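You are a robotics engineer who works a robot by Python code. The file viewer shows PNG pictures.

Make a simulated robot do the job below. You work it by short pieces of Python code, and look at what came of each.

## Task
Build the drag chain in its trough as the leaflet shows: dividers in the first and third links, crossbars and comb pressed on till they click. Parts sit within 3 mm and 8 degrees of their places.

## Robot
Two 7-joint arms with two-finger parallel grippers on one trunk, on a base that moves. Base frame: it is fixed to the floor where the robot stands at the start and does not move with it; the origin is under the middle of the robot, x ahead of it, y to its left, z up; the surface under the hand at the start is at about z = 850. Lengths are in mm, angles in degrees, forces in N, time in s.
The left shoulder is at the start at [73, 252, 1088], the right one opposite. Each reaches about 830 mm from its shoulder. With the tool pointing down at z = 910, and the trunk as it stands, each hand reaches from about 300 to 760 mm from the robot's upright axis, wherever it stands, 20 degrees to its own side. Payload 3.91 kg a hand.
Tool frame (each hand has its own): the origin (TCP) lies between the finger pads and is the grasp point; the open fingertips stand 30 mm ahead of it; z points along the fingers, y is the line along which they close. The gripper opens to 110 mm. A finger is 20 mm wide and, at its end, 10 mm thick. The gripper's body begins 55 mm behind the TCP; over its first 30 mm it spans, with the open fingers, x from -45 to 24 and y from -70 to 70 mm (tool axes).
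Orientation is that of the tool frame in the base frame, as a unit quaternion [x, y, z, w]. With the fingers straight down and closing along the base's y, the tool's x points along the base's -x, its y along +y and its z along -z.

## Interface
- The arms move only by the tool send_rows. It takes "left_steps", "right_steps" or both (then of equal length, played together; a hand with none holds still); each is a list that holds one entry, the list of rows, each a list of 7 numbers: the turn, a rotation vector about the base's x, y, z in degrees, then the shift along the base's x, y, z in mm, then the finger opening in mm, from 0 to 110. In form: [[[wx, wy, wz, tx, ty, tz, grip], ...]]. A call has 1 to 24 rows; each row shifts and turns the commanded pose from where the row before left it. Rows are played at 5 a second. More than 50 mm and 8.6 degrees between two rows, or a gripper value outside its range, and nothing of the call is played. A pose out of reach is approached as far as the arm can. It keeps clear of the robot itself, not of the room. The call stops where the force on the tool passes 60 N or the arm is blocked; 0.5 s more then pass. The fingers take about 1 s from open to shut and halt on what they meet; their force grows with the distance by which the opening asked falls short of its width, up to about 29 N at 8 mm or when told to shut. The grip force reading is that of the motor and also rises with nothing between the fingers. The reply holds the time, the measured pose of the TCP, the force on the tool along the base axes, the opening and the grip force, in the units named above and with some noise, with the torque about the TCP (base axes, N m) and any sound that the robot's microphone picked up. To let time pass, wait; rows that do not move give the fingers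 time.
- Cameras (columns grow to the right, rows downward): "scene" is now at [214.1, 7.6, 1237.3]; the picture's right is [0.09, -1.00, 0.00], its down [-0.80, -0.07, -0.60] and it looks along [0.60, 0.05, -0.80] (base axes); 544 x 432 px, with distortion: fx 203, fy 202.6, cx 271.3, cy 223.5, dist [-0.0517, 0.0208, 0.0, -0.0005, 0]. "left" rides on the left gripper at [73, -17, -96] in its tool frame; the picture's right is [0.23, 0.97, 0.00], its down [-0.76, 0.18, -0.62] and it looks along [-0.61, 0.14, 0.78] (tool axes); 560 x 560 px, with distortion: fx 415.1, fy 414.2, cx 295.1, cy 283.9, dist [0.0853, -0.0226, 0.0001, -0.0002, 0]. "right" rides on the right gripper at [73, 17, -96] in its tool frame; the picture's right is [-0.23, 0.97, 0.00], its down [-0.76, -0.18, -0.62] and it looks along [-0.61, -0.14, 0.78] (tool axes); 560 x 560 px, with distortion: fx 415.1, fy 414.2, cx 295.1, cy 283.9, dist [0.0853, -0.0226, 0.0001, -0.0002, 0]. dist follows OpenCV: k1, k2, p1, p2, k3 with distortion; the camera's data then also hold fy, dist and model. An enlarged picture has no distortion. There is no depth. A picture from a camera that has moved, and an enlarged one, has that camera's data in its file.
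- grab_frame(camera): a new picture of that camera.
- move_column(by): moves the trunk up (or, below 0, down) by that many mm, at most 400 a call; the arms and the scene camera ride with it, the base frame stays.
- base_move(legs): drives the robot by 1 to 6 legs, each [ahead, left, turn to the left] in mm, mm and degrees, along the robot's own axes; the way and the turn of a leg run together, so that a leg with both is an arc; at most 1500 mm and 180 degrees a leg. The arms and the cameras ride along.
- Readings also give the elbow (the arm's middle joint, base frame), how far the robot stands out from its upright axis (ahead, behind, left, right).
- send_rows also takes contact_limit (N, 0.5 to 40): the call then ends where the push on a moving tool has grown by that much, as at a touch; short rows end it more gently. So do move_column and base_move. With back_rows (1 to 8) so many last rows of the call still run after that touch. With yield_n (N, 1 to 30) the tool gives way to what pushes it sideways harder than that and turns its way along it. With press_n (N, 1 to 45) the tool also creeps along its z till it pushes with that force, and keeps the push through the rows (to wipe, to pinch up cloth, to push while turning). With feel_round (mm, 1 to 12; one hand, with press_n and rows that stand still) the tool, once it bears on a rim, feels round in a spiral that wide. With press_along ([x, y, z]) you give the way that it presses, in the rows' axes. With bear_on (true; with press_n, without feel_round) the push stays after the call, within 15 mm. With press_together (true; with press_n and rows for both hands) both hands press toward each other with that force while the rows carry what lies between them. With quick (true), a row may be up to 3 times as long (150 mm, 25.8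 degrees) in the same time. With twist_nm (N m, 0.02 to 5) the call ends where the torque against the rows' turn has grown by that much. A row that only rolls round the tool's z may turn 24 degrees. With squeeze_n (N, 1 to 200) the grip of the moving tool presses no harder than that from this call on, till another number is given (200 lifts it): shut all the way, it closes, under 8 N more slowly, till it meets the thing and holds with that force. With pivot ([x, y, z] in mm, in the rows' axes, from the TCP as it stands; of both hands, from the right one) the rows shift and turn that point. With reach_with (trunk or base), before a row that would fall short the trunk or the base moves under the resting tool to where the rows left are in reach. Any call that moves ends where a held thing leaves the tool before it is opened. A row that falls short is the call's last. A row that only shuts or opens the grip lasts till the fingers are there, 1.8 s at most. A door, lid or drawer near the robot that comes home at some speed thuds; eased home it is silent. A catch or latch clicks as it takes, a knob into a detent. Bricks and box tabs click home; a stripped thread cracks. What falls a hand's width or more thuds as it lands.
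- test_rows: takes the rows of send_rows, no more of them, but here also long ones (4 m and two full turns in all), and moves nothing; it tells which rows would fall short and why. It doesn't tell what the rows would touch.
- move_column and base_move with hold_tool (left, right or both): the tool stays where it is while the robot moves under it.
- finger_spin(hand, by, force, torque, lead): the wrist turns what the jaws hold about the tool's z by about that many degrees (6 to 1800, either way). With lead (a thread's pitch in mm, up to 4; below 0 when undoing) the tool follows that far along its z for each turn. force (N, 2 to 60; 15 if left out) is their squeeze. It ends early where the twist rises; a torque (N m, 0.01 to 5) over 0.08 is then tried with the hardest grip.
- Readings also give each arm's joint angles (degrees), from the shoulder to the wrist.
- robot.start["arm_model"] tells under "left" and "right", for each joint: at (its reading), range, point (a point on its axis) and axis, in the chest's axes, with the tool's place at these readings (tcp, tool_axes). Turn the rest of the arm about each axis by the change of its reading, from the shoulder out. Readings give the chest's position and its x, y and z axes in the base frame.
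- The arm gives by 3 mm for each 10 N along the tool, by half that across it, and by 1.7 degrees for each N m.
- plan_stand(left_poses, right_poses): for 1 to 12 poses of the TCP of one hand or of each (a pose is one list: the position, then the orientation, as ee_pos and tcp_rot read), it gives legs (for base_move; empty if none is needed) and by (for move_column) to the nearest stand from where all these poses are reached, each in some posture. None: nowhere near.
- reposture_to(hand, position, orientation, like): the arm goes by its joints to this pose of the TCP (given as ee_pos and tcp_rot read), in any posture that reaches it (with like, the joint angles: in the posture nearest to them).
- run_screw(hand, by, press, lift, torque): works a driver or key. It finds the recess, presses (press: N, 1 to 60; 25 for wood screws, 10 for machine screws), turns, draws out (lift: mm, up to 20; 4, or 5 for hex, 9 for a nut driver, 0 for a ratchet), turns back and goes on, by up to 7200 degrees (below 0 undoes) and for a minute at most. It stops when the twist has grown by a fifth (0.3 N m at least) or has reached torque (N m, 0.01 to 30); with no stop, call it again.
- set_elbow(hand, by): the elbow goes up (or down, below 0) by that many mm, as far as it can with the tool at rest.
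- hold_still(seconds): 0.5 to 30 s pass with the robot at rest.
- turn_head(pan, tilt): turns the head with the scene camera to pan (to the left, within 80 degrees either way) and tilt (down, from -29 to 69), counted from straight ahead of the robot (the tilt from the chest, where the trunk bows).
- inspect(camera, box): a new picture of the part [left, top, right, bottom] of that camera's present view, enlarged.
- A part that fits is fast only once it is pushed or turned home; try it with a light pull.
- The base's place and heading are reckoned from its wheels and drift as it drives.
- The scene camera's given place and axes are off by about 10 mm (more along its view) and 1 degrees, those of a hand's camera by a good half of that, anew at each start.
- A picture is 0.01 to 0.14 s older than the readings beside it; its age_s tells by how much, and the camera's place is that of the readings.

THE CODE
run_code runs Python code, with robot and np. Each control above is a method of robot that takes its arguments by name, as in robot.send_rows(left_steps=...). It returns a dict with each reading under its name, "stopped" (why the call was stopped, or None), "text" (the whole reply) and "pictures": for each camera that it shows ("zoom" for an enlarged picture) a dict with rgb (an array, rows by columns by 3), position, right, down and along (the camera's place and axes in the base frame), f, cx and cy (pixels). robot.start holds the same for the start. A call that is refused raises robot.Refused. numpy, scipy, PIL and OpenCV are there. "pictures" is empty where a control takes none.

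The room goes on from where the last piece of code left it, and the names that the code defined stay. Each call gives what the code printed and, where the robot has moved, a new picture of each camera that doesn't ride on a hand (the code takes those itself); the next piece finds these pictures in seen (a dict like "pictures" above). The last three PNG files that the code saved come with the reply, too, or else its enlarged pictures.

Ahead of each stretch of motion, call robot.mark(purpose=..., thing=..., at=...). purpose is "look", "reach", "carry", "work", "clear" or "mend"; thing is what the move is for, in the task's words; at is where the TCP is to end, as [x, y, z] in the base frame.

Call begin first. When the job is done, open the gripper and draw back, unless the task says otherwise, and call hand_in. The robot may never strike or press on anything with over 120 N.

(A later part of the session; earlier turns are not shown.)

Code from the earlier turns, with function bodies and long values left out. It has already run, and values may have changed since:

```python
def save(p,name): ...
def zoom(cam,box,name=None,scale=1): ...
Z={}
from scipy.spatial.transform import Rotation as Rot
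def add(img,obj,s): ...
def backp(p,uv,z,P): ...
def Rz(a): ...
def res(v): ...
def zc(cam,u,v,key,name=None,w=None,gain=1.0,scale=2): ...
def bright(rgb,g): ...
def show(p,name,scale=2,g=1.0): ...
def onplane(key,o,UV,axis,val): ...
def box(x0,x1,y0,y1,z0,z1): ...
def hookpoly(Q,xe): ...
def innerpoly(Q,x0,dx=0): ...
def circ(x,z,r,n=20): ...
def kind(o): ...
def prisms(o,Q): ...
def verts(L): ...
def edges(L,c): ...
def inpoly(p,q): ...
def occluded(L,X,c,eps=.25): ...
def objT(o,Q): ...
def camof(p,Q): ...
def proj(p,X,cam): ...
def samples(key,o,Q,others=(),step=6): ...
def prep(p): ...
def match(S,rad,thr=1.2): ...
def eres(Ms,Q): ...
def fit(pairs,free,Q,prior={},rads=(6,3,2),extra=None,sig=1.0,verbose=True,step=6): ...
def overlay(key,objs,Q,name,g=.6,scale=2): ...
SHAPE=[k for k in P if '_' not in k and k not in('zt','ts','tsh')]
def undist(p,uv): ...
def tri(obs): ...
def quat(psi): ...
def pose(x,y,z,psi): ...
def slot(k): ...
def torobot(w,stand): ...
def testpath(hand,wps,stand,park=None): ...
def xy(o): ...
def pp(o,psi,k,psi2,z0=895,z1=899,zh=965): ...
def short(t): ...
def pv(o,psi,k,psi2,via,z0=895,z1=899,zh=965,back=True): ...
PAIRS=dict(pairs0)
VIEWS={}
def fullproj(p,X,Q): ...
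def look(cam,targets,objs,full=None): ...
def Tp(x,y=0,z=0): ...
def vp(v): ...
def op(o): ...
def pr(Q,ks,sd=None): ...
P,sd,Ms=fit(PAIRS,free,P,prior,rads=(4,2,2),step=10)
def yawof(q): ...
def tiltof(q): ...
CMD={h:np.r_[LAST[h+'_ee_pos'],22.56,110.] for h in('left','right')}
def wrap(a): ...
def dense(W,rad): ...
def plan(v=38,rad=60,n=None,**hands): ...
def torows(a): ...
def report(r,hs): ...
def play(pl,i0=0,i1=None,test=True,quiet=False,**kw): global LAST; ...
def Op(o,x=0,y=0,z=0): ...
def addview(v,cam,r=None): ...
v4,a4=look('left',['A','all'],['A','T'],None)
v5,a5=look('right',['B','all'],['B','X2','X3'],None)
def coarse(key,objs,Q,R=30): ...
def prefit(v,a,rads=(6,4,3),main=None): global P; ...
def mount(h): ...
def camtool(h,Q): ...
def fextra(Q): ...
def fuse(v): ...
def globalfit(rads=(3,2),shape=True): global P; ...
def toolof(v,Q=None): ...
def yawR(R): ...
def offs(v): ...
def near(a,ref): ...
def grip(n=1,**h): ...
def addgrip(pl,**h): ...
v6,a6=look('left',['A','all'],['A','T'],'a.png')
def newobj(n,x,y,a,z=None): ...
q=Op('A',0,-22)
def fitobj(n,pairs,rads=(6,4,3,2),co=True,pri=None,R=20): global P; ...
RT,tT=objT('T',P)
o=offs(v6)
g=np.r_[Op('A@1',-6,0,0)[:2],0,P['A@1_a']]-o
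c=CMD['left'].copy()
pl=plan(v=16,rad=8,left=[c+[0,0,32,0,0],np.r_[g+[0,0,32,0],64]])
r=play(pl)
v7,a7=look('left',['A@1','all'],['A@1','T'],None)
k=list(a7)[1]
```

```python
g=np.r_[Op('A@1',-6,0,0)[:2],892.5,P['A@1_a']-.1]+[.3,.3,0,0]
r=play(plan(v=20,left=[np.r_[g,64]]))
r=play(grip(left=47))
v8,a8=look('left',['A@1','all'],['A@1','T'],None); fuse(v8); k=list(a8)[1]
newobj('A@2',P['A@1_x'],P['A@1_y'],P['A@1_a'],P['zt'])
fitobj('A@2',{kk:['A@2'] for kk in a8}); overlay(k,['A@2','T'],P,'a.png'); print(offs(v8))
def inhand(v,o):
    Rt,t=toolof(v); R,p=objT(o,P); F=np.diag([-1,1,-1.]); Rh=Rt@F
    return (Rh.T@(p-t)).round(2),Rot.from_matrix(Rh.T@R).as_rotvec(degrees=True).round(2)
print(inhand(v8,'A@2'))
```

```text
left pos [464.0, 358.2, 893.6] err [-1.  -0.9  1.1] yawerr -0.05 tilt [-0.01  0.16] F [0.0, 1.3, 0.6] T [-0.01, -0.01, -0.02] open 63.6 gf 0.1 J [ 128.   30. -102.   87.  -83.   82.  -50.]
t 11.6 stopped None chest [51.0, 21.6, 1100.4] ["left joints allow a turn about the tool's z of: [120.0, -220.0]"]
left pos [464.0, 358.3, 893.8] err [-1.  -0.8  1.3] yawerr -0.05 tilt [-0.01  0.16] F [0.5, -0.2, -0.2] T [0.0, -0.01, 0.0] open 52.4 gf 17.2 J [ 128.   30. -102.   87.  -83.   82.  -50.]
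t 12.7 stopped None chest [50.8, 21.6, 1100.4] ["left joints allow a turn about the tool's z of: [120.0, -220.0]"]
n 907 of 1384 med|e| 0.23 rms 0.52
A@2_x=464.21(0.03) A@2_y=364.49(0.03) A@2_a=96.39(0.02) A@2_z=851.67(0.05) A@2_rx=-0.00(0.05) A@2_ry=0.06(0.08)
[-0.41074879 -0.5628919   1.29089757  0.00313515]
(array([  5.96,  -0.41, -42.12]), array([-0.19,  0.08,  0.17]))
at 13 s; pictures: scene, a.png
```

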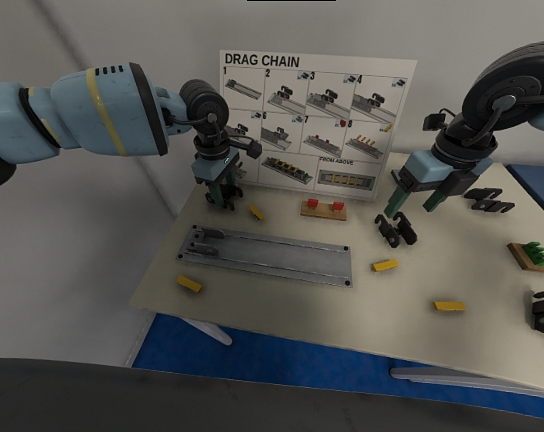

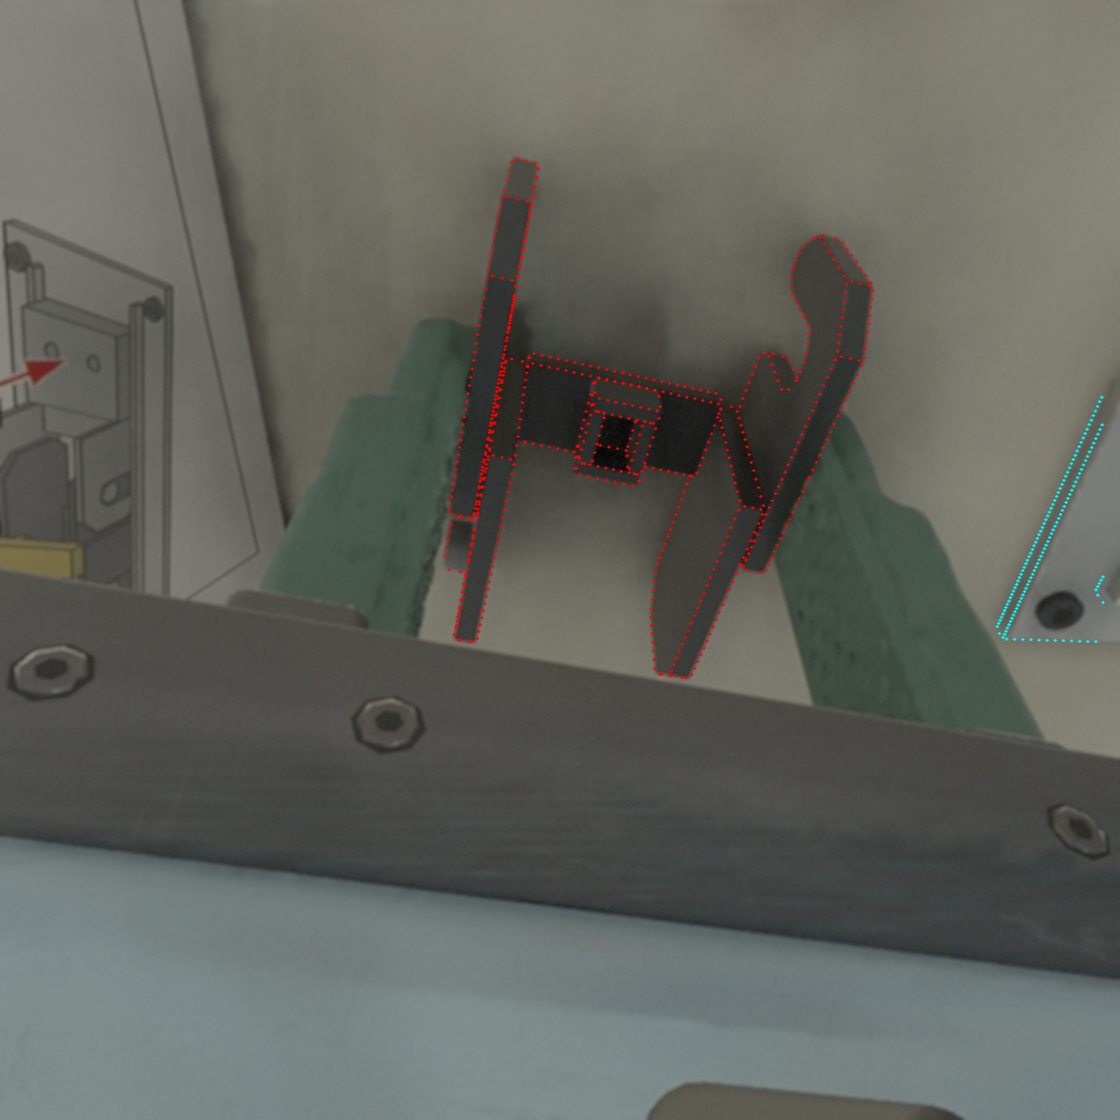

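```python
PAIRS.update({list(a6)[1]:['T'],list(a7)[1]:['T']})
def target(ih,x,y,z,psi):
    """TCP pose that puts the held part's origin at trough coordinates x,y,z"""
    return np.r_[Tp(x,y,z)-Rz(psi)@ih,psi]
ih=inhand(v8,'A@2')[0]; psi=P['T_a']+360-.1
g=target(ih,25,0,41,psi); c=CMD['left'].copy()
robot.mark(purpose='carry',thing='first link',at=[float(x) for x in target(ih,25,0,0,psi)[:3]])
pl=plan(v=30,rad=22,left=[c+[0,0,62,4,0],np.r_[g+[0,0,18,0],47],np.r_[g,47]]); print(len(pl['left']))
r=play(pl)
def holdobj(n,h,ih,da=0):
    c=CMD[h]; q=c[:3]+Rz(c[3])@ih; newobj(n,q[0],q[1],c[3]+da,q[2])
holdobj('A@3','left',ih)
v9,a9=look('left',[(Tp(0,0,30),34),'all'],['T','A@3'],None); fuse(v9); k=list(a9)[1]
overlay(k,['A@3','T'],P,'a.png'); show(Z[list(a9)[0]],'b.png',2,.7)
```

```text
28
left pos [409.0, 322.3, 956.6] err [ 1.3 -0.6  1.4] yawerr 0.24 tilt [ 0.01 -0.11] F [0.8, 0.6, 0.2] T [0.01, 0.01, -0.05] open 52.4 gf 17.5 J [ 140.   33. -105.  103.  -75.   83.   55.]
t 15.9 stopped None chest [50.7, 22.2, 1098.0] ["left joints allow a turn about the tool's z of: [230.0, -120.0]"]
left pos [347.3, 284.7, 940.9] err [0.6 0.5 3. ] yawerr 0.04 tilt [-0.09  0.07] F [-0.3, 0.9, -0.4] T [-0.02, 0.0, -0.05] open 52.4 gf 17.7 J [ 148.   33. -114.  118.  -73.   73.  162.]
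t 19.0 stopped None chest [50.7, 22.2, 1097.8] ["left joints allow a turn about the tool's z of: [330.0, -10.0]"]
at 19 s; pictures: scene, a.png, b.png
```

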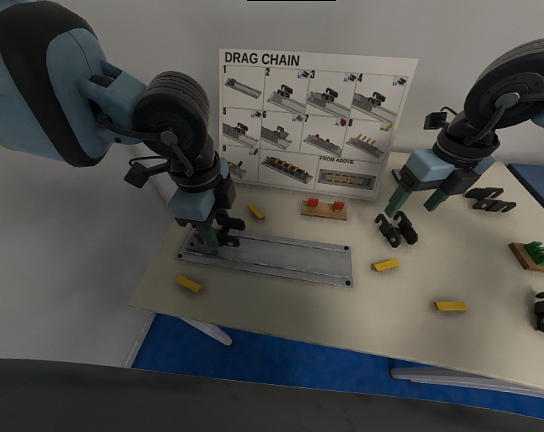

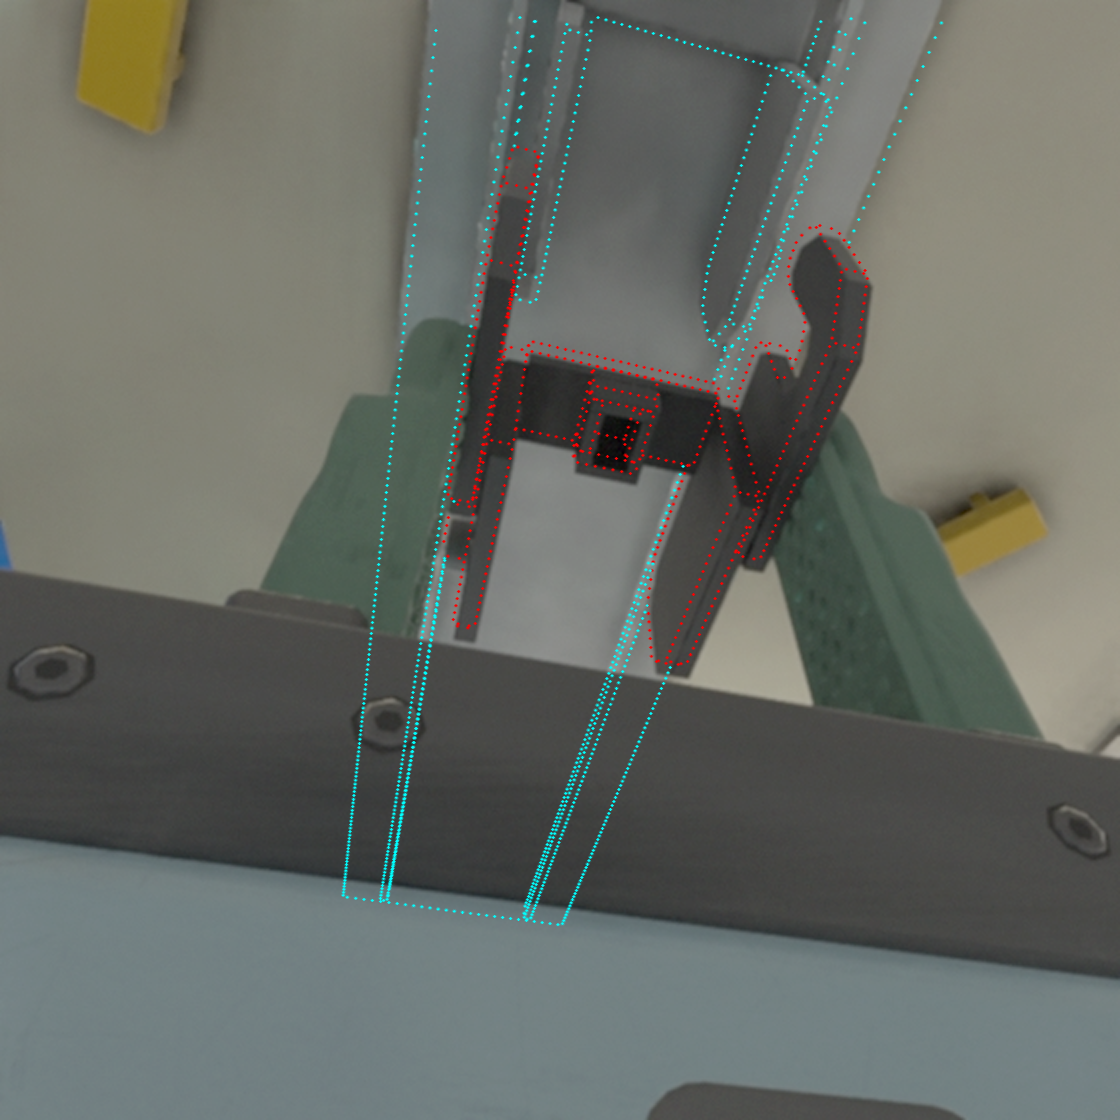

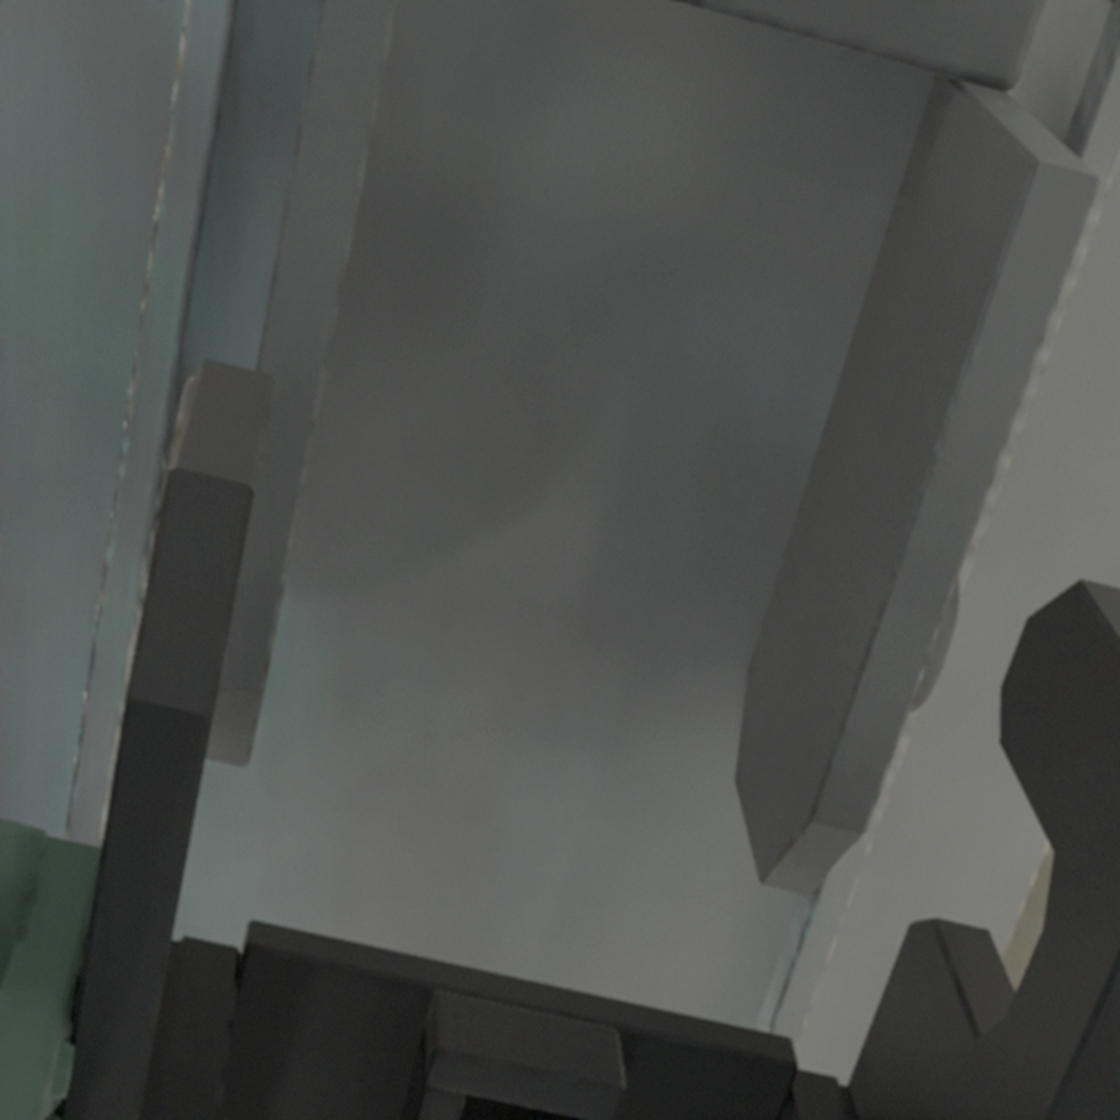

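```python
BODY={}
for h,key,pts in (('left','v4left_1',[(0,560),(1120,742)]),('right','v5right_1',[(0,1010),(1120,883)])):
    p=Z[key]; BODY[h]=(np.array(pts)/2-[p['cx'],p['cy']])/p['f']
def setmask(p):
    if p['cam'] in BODY and 'mask' not in p:
        h,w=p['rgb'].shape[:2]; y,x=np.mgrid[:h,:w]; x=(x-p['cx'])/p['f']; y=(y-p['cy'])/p['f']; a,b=BODY[p['cam']]
        p['mask']=y>a[1]+(x-a[0])*(b[1]-a[1])/(b[0]-a[0])
_prep0=prep
def prep(p):
    g,fm=_prep0(p); setmask(p)
    return g,(fm|p['mask'] if 'mask' in p else fm)
def holdv(n,v,ihp):
    Rt,t=toolof(v); Rh=Rt@np.diag([-1,1,-1.]); q=t+Rh@ihp[0]; R=Rh@Rot.from_rotvec(ihp[1],degrees=True).as_matrix()
    a=np.degrees(np.arctan2(R[1,0],R[0,0])); newobj(n,q[0],q[1],a,q[2]); w=Rot.from_matrix(Rz(a).T@R).as_rotvec(degrees=True); P[n+'_rx'],P[n+'_ry']=w[:2]
def rel(o,ref='T'):
    R,t=objT(o,P); R0,t0=objT(ref,P); return (R0.T@(t-t0)).round(2),Rot.from_matrix(R0.T@R).as_rotvec(degrees=True).round(2)
def fit2(pairs,use,free,pri,rads,step=6):
    """fit only the edges of the objects in use; the others just occlude"""
    global P,samples
    s0=samples
    samples=lambda k,o,Q,others=(),step=6:(s0(k,o,Q,others,step) if o in use else None)
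    try: P,sd,Ms=fit(pairs,free,P,pri,rads=rads,step=step)
    finally: samples=s0
    return sd
def measure(v,a,held,ihp,R=14):
    global P
    fuse(v); k=list(a)[-1]; fixed=sorted({o for x in a.values() for o in x if o!=held})
    for kk in vp(v): P[kk]=0.
    if held: holdv(held,v,ihp)
    d=coarse(k,[o for o in a[k] if o!=held],P,R); P[v+'_t0']-=d[0]; P[v+'_t1']-=d[1]
    for pa,rads in (({k:a[k]},(5,4,3)),(a,(4,3,2))):
        if held: holdv(held,v,ihp)
        sd=fit2(pa,fixed,vp(v),{kk:(0,2 if '_t' in kk else .12) for kk in vp(v)},rads)
    pr(P,vp(v),sd)
    if held:
        holdv(held,v,ihp); sd=fit2(a,[held],op(held),{kk:(P[kk],1) for kk in op(held)},(5,3,2))
        print('in hand',inhand(v,held),'rel T',rel(held))
    print('offs',offs(v).round(2))
ihA=inhand(v8,'A@2'); a9[k]+=['X4','X1']
measure(v9,a9,'A@3',ihA)
overlay(k,a9[k],P,'a.png'); overlay(list(a9)[0],['A@3','T'],P,'b.png')
vs,as_=look('scene',[(Tp(10,0,30),40)],['T','A@3']); overlay(list(as_)[0],['A@3','T'],P,'c.png');
```

```text
n 319 of 882 med|e| 0.39 rms 0.79
n 750 of 1523 med|e| 0.39 rms 0.7
v9left_t0=1.17(0.12) v9left_t1=-0.05(0.21) v9left_t2=1.59(0.10) v9left_r0=-0.16(0.07) v9left_r1=-0.16(0.03) v9left_r2=0.30(0.03)
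n 708 of 987 med|e| 0.28 rms 0.49
in hand (array([  5.96,  -0.39, -42.06]), array([-0.14, -0.04,  0.11])) rel T (array([26.96,  1.67, 42.71]), array([-0.17, -0.29, -0.26]))
offs [ 2.15 -1.19  1.62 -0.28]
at 19 s; pictures: a.png, b.png, c.png
```

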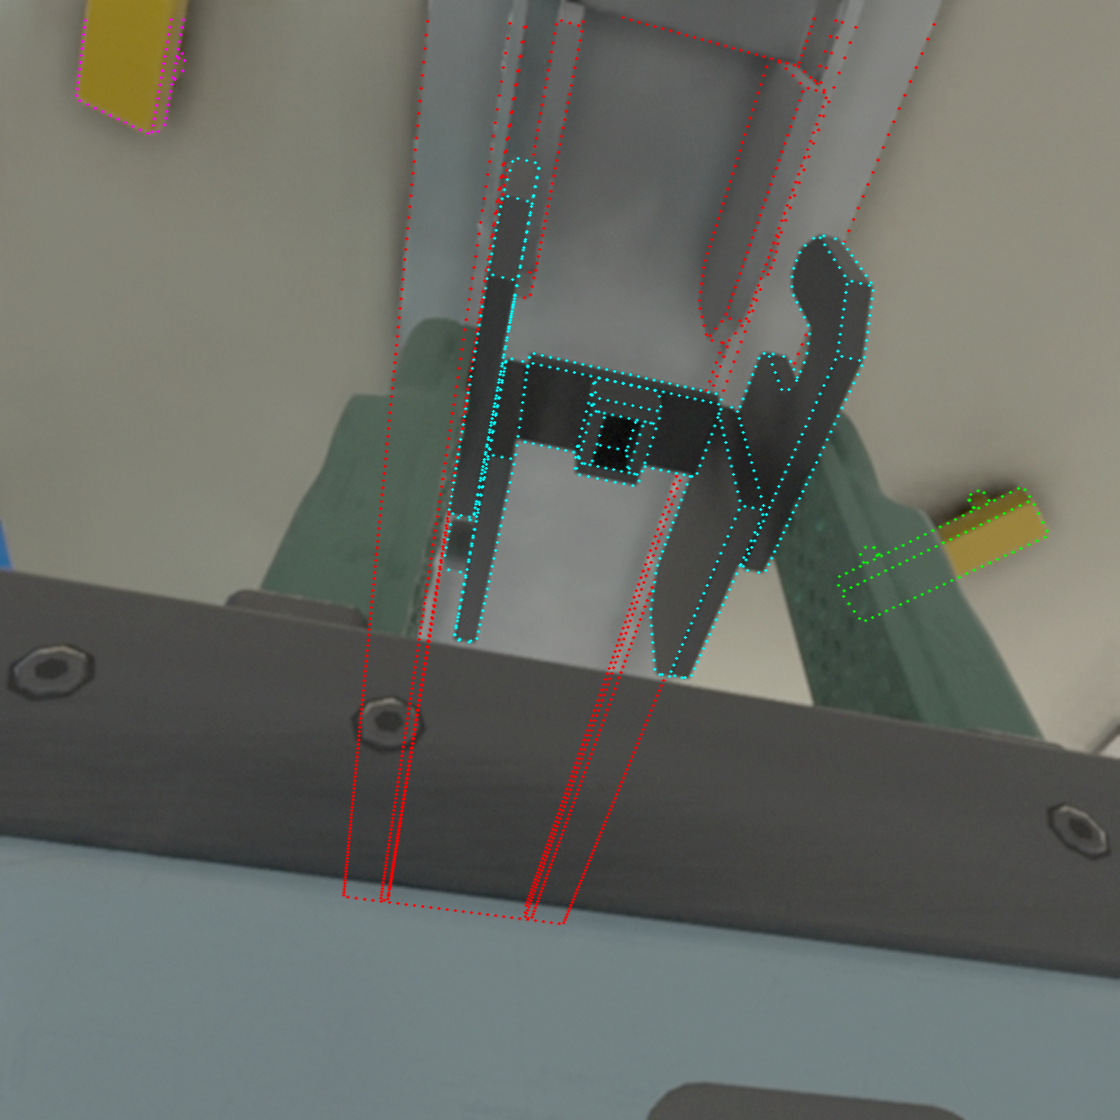

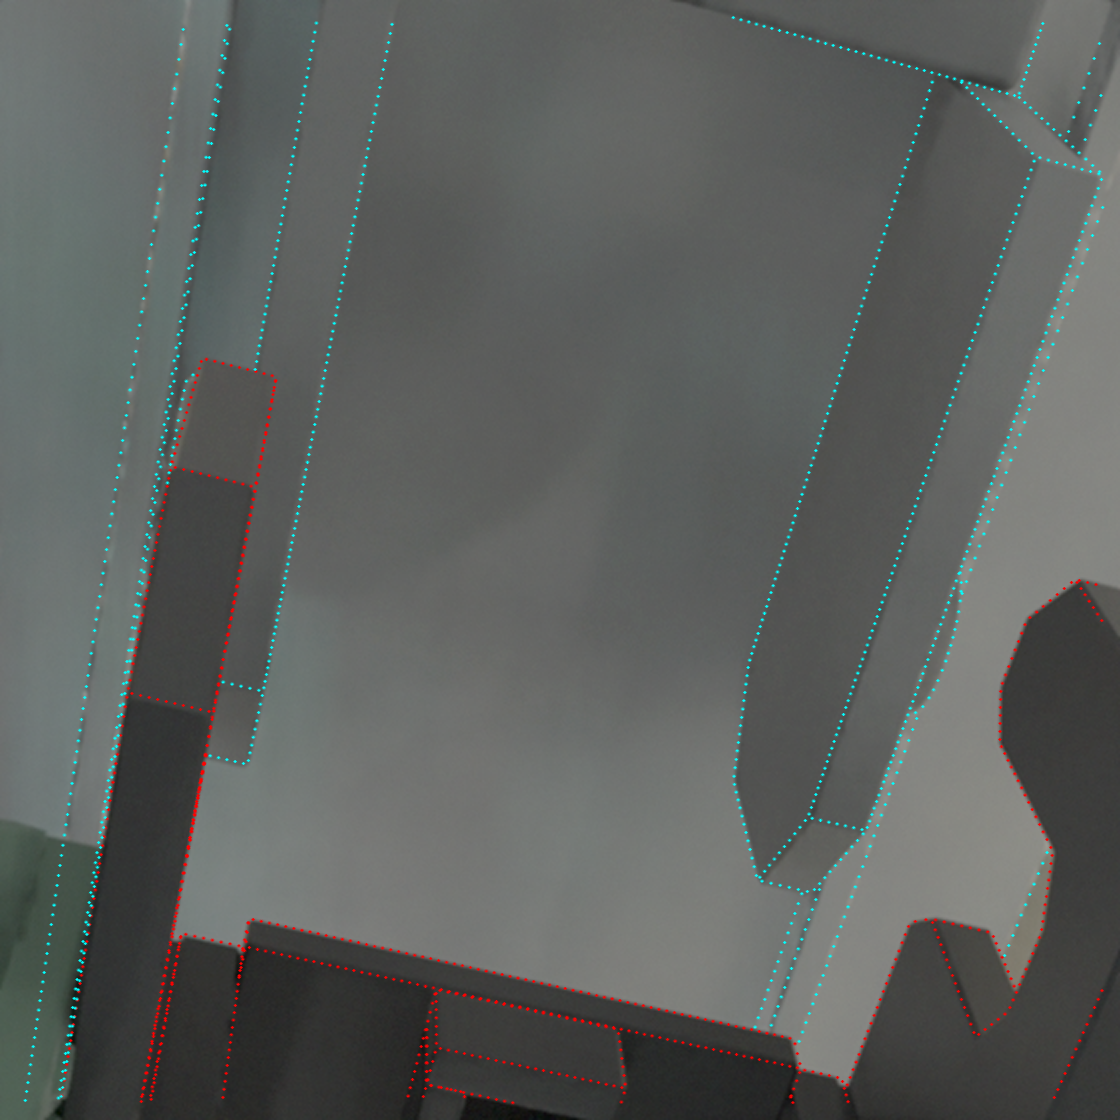

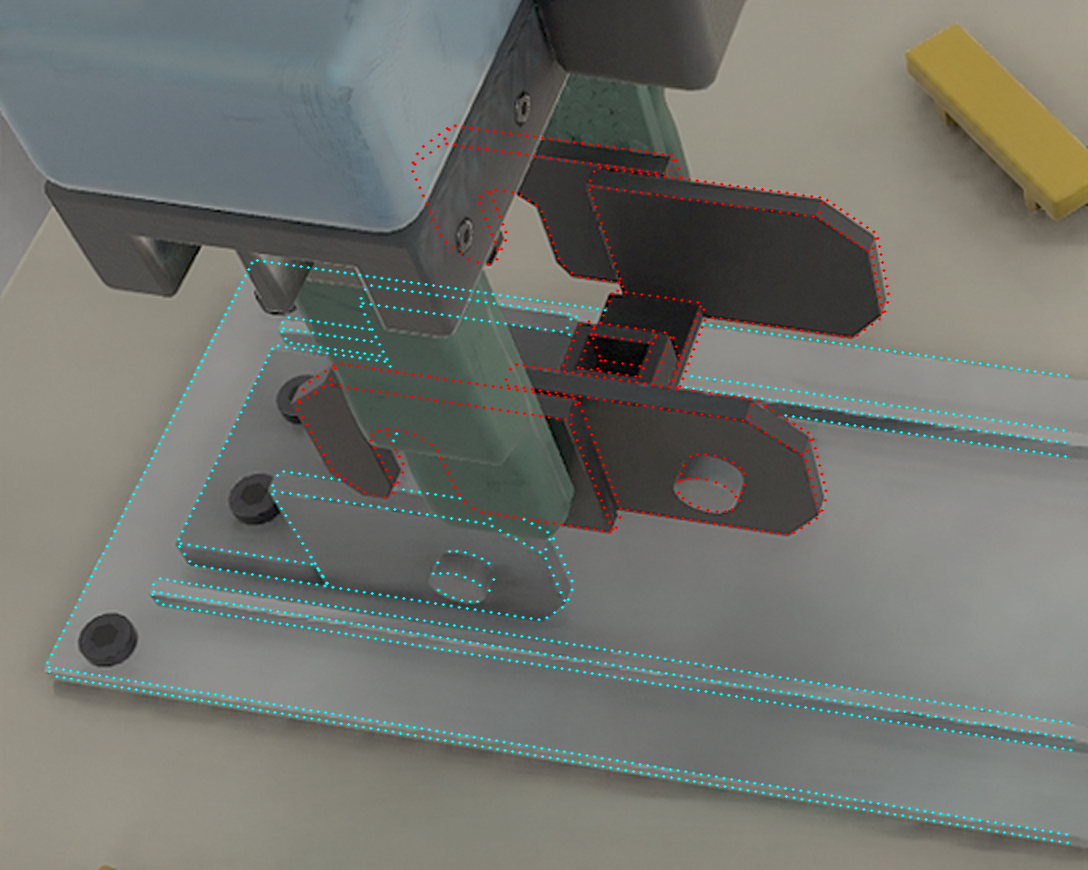

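```python
PAIRS.update(a9); PAIRS.update({kk:['A@2','T'] for kk in a8})
globalfit(); pr(P,SHAPE); pr(P,op('T'))
measure(v9,a9,'A@3',inhand(v9,'A@3'))
def correct(h,held,x,y,z,ref='T',yaw=0,v=10,**kw):
    t,w=rel(held,ref); d=objT(ref,P)[0]@(np.array([x,y,z])-t); d[:2]=(Rz(P[ref+'_a'])@(np.array([x,y,z])-t))[:2]
    c=CMD[h].copy(); print('corr',d.round(2),yaw-w[2])
    return play(plan(v=v,**{h:[c+np.r_[d,yaw-w[2],0]]}),**kw)
ihA=inhand(v9,'A@3')
r=correct('left','A@3',25,0,36.5)
holdobj('A@4','left',ihA[0])
v10,a10=look('left',[(Tp(0,0,30),34),'all'],['T','A@4','X4','X1'],None)
measure(v10,a10,'A@4',ihA); overlay(list(a10)[0],['A@4','T'],P,'b.png');
```

```text
n 15018 of 18642 med|e| 0.28 rms 0.59
scene_t0=1.75(0.61) scene_r0=-0.20(0.11) scene_t1=0.77(0.82) scene_r1=-0.02(0.11) scene_t2=3.33(1.02) scene_r2=0.53(0.12) left_t0=-6.04(0.25) left_r0=-0.06(0.07) left_t1=6.46(0.66) left_r1=-0.12(0.07) left_t2=-2.55(0.89) left_r2=-0.38(0.07) right_t0=-2.73(0.23) right_r0=0.27(0.06) right_t1=-6.39(0.63) right_r1=-0.08(0.07) right_t2=14.83(0.89) right_r2=-0.21(0.07) zt=850.68(1.06) b0_x=-0.01(0.50) b0_y=0.55(0.62) b0_a=0.39(0.07) fw=9.58(0.20) fz=29.72(0.93) fo=1.25(0.24)
v0left [-0.18 -0.    0.5  -0.05  0.05  0.08]
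v0right [ 0.13 -0.12 -0.31 -0.04  0.07 -0.03]
v0scene [ 0.12  0.13 -0.15  0.   -0.03 -0.03]
v1scene [-0.11 -0.13  0.17 -0.01  0.03  0.04]
v2left [ 0.81 -0.35 -1.26  0.16  0.22 -0.39]
v3right [ 0.    0.25  0.33  0.05 -0.05 -0.01]
v4left [-0.4  -0.28 -0.61  0.04 -0.11  0.11]
v5right [ 0.03  0.01  0.26 -0.02 -0.    0.02]
v6left [-0.33  0.34  0.28 -0.04 -0.07  0.02]
v7left [ 0.13  0.16  0.05 -0.02  0.    0.03]
v8left [ 0.16  0.   -0.07 -0.    0.03 -0.  ]
v9left [ 0.41 -0.04  0.82 -0.06 -0.04  0.15]
xo=6.09 xi=5.96 yo1=22.49 yo2=26.45 yi1=18.00 yi2=21.96 H=33.65 c=7.92 xt=32.90 xh=40.85 xq=32.85 xp=40.85 xpin=24.94 ypin=26.35 zp=17.00 sx=7.93 sy=5.91 sh=11.79 t0=74.57 t1=289.39 tw=45.80 fb=31.06 tt=3.60 xe=6.00 xb=42.88 hb=11.80 xhole=28.95 yh=11.98 bw=6.75 bl=25.95 bh=13.26 sl=54.88 sw=21.87 sz=7.21 dl=11.73 dw=2.78 dh=36.83 db=16.39 kw=19.90 kl=29.59 kz=12.29 cw=5.71 cl=21.74 ch=33.59 xs=25.01 slot=5.62 hc=5.70 hcx=4.25 xqb=34.70 cb=7.87 rp=4.96 wx=7.98 wz=4.04 six=5.39 siy=3.46 ew=8.51 rh=3.36 r0=59.85 r1=279.49 rz=4.86 ry1=27.87 ry2=30.56 fb2=57.49 fbz=7.98 bz=7.15 lw=5.96 ly1=13.58 ly2=17.63 ctw=5.61 cz=22.37
T_x=340.22 T_y=302.24 T_a=-72.49
n 323 of 884 med|e| 0.39 rms 0.77
n 746 of 1519 med|e| 0.37 rms 0.71
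v9left_t0=0.56(0.12) v9left_t1=-0.45(0.21) v9left_t2=0.84(0.10) v9left_r0=-0.16(0.07) v9left_r1=-0.11(0.03) v9left_r2=0.20(0.03)
n 711 of 986 med|e| 0.26 rms 0.45
in hand (array([  6.43,  -0.08, -42.78]), array([-0.17,  0.08,  0.05])) rel T (array([26.88,  1.65, 42.8 ]), array([-0.21, -0.18, -0.27]))
offs [ 1.32 -0.77  1.96 -0.17]
corr [-2.14  1.3  -6.3 ] 0.27
left pos [344.9, 285.9, 933.0] err [0.3 0.4 1.4] yawerr 0.18 tilt [-0.19  0.14] F [0.6, -0.6, -0.7] T [0.0, 0.02, 0.01] open 52.4 gf 17.3 J [ 148.   34. -114.  119.  -74.   72.  163.]
t 19.8 stopped None chest [50.8, 22.2, 1097.8] ["left joints allow a turn about the tool's z of: [340.0, -10.0]"]
n 330 of 848 med|e| 0.3 rms 0.62
n 779 of 1429 med|e| 0.32 rms 0.61
v11left_t0=0.45(0.11) v11left_t1=0.58(0.21) v11left_t2=0.82(0.10) v11left_r0=-0.08(0.07) v11left_r1=-0.06(0.03) v11left_r2=0.16(0.03)
n 766 of 1100 med|e| 0.26 rms 0.45
in hand (array([  6.41,  -0.06, -42.73]), array([-0.18,  0.08,  0.1 ])) rel T (array([ 2.517e+01, -2.000e-02,  3.628e+01]), array([-0.24, -0.09,  0.23]))
offs [ 1.34 -1.03  1.7   0.01]
at 20 s; pictures: scene, b.png
```

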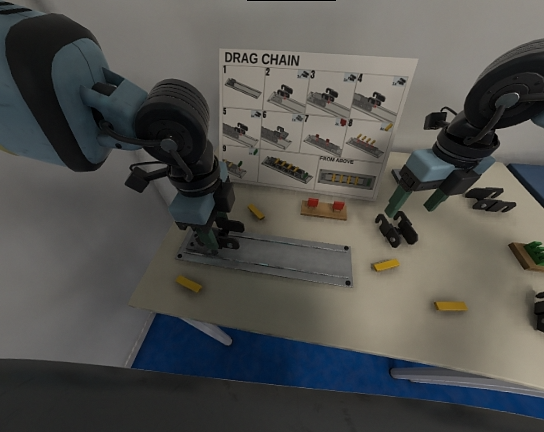

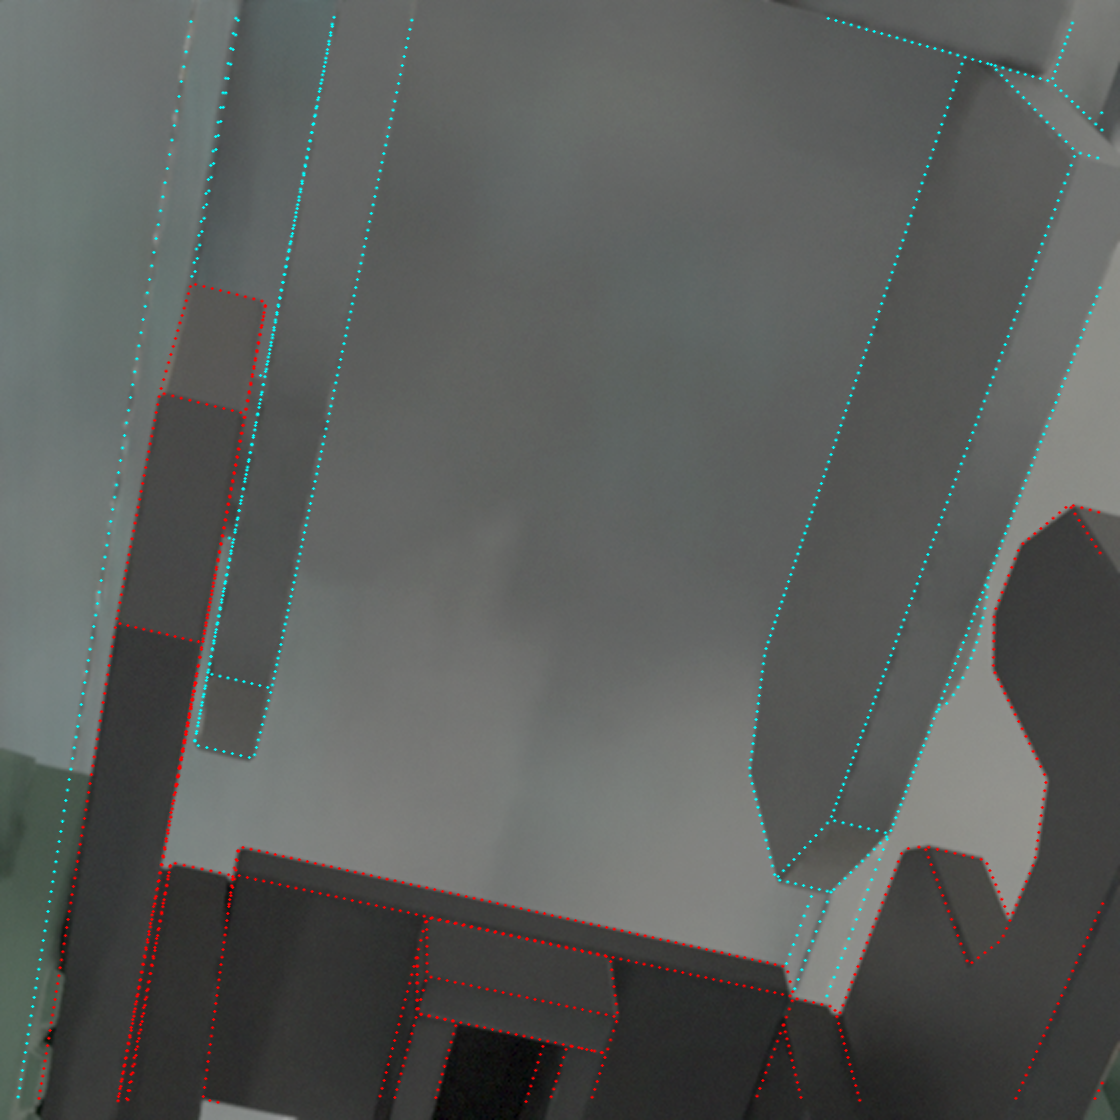

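```python
np.set_printoptions(suppress=True,linewidth=160)
c=CMD['left'].copy()
r=play(plan(v=7,left=[c+[0,0,-36.8,-.1,0]]),contact_limit=7)
holdobj('A@5','left',ihA[0])
v11,a11=look('left',[(Tp(10,0,20),40),'all'],['T','A@5','X4','X1'],None)
measure(v11,a11,'A@5',ihA); overlay(list(a11)[1],['A@5','T'],P,'b.png');
vs,as_=look('scene',[(Tp(10,0,30),40)],['T','A@5']); show(Z[list(as_)[0]],'c.png',2,.6);
```

```text
left pos [346.6, 285.8, 897.0] err [2.  0.3 2.2] yawerr 0.28 tilt [-0.09  0.07] F [-0.3, -0.2, 1.1] T [0.06, 0.04, -0.03] open 52.4 gf 17.4 J [ 144.   33. -117.  119.  -79.   69.  165.]
t 21.9 stopped None chest [50.7, 22.2, 1097.8] ["left joints allow a turn about the tool's z of: [330.0, -20.0]"]
n 426 of 1058 med|e| 0.36 rms 0.72
n 764 of 1644 med|e| 0.45 rms 0.79
v12left_t0=-0.05(0.09) v12left_t1=0.39(0.17) v12left_t2=0.20(0.07) v12left_r0=-0.07(0.07) v12left_r1=-0.06(0.04) v12left_r2=0.28(0.03)
n 812 of 1219 med|e| 0.29 rms 0.69
in hand (array([  6.5 ,  -0.03, -42.89]), array([-0.14,  0.12,  0.06])) rel T (array([24.8 ,  0.27, -0.01]), array([-0.08,  0.04,  0.12]))
offs [ 1.38 -0.6   2.38  0.03]
at 22 s; pictures: scene, b.png, c.png
```

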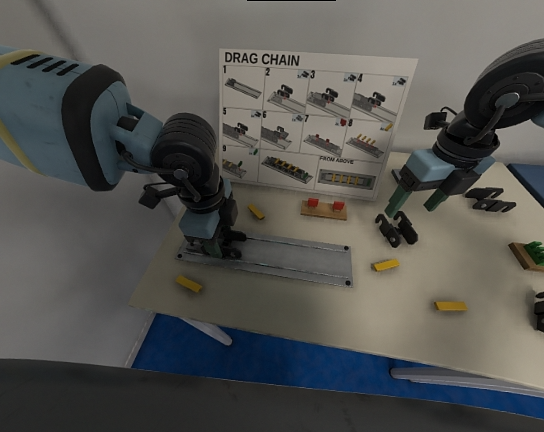

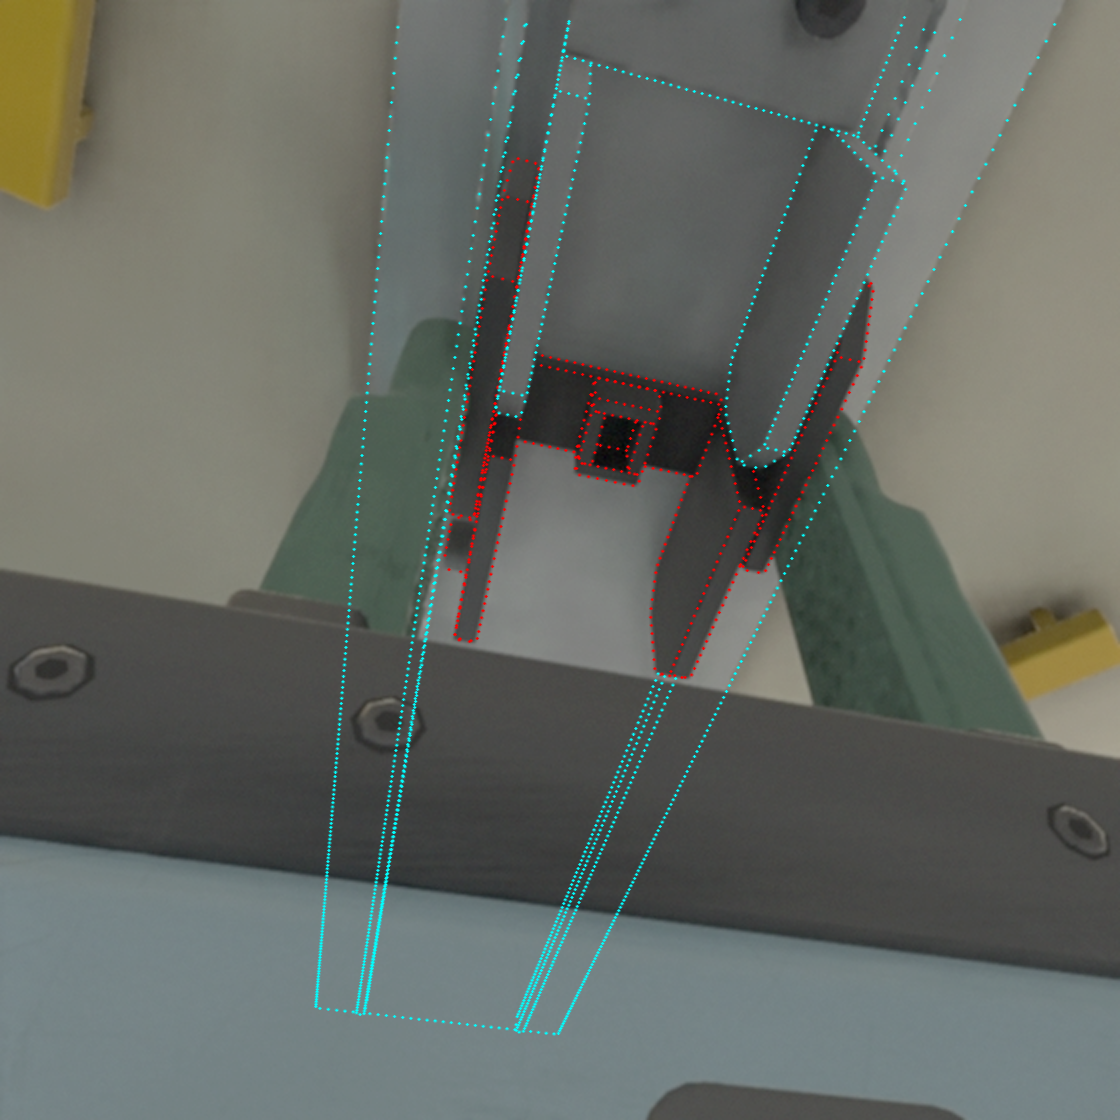

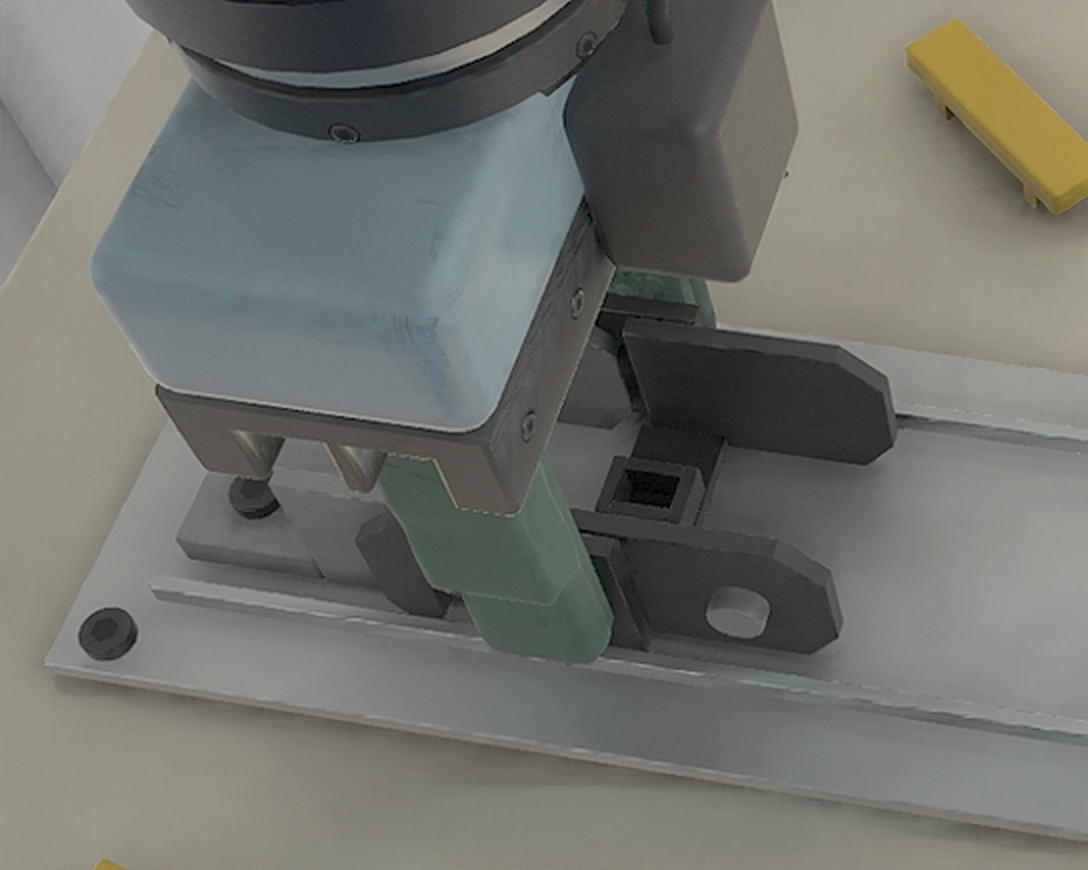

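```python
PAIRS.update({list(a11)[1]:a11[list(a11)[1]]})
def seat(n,src):
    newobj(n,P[src+'_x'],P[src+'_y'],P[src+'_a'])
seat('A@T','A@5')
park=np.r_[Tp(-155,105,140),160,46]
robot.mark(purpose='clear',thing='first link',at=[float(x) for x in park[:3]])
r=play(grip(left=68),quiet=True)
c=CMD['left'].copy()
pl=plan(v=30,rad=20,left=[c+[0,0,55,0,0],park]); print(len(pl['left']))
r=play(pl)
o=offs(v5); print(o); g=np.r_[Op('B',-6,0,42.5),P['B_a']]-o
robot.mark(purpose='reach',thing='second link',at=[float(x) for x in g[:3]])
r=play(plan(v=24,rad=25,right=[np.r_[g+[0,0,32,0],70],np.r_[g,66]]))
r=play(grip(right=47))
def grasped(h,src,n,others=(),z=None,name='a.png'):
    newobj(n,P[src+'_x'],P[src+'_y'],P[src+'_a'],P['zt'] if z is None else z)
    v,a=look(h,[n,'all'],[n]+list(others),None); fuse(v); k=list(a)[-1]
    fitobj(n,{k:[n]},rads=(6,4,3)); fitobj(n,{kk:[n] for kk in a},rads=(4,3,2),co=False); overlay(k,a[k],P,name); print('offs',offs(v).round(2),'inhand',inhand(v,n))
    return v,a,inhand(v,n)
v12,a12,ihB=grasped('right','B','B@1',['X2','X3','T'])
```

```text
20
left pos [395.4, 480.4, 995.9] err [ 1.7 -1.3  1.6] yawerr -0.04 tilt [-0.09  0.13] F [1.0, 0.2, 0.6] T [0.0, -0.01, 0.03] open 45.9 gf 0.1 J [ 141.   48. -103.   92.  -76.   92.    0.]
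t 26.8 stopped None chest [50.7, 22.1, 1098.2] ["left joints allow a turn about the tool's z of: [170.0, -170.0]"]
[-0.34019294 -1.87648658 -0.60304949  0.03480416]
right pos [560.3, -34.3, 894.1] err [ 1.4 -0.2  0.3] yawerr 0.11 tilt [0.07 0.15] F [0.5, -0.7, -0.6] T [-0.01, 0.01, -0.02] open 67.1 gf 0.1 J [ 137.   48. -112.  107.  -82.   78.   41.]
t 28.1 stopped None chest [50.6, 22.1, 1098.2] ["right joints allow a turn about the tool's z of: [130.0, -210.0]"]
right pos [560.3, -34.3, 894.0] err [ 1.4 -0.2  0.2] yawerr 0.11 tilt [0.07 0.15] F [0.9, 0.2, 0.2] T [0.0, 0.05, 0.03] open 52.2 gf 17.4 J [ 137.   48. -112.  107.  -82.   78.   41.]
t 29.1 stopped None chest [50.7, 22.2, 1098.2] ["right joints allow a turn about the tool's z of: [130.0, -210.0]"]
n 359 of 496 med|e| 0.25 rms 0.61
B@1_x=554.44(0.07) B@1_y=-39.05(0.05) B@1_a=-142.33(0.05) B@1_z=851.05(0.09) B@1_rx=-0.09(0.11) B@1_ry=0.02(0.17)
n 1073 of 1417 med|e| 0.28 rms 0.72
B@1_x=554.40(0.03) B@1_y=-39.12(0.02) B@1_a=-142.30(0.02) B@1_z=851.00(0.04) B@1_rx=-0.12(0.04) B@1_ry=0.03(0.07)
offs [ 0.97 -0.68  0.28  0.15] inhand (array([  6.87,   0.11, -43.07]), array([-0.06,  0.12, -0.04]))
at 29 s; pictures: scene, a.png
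```

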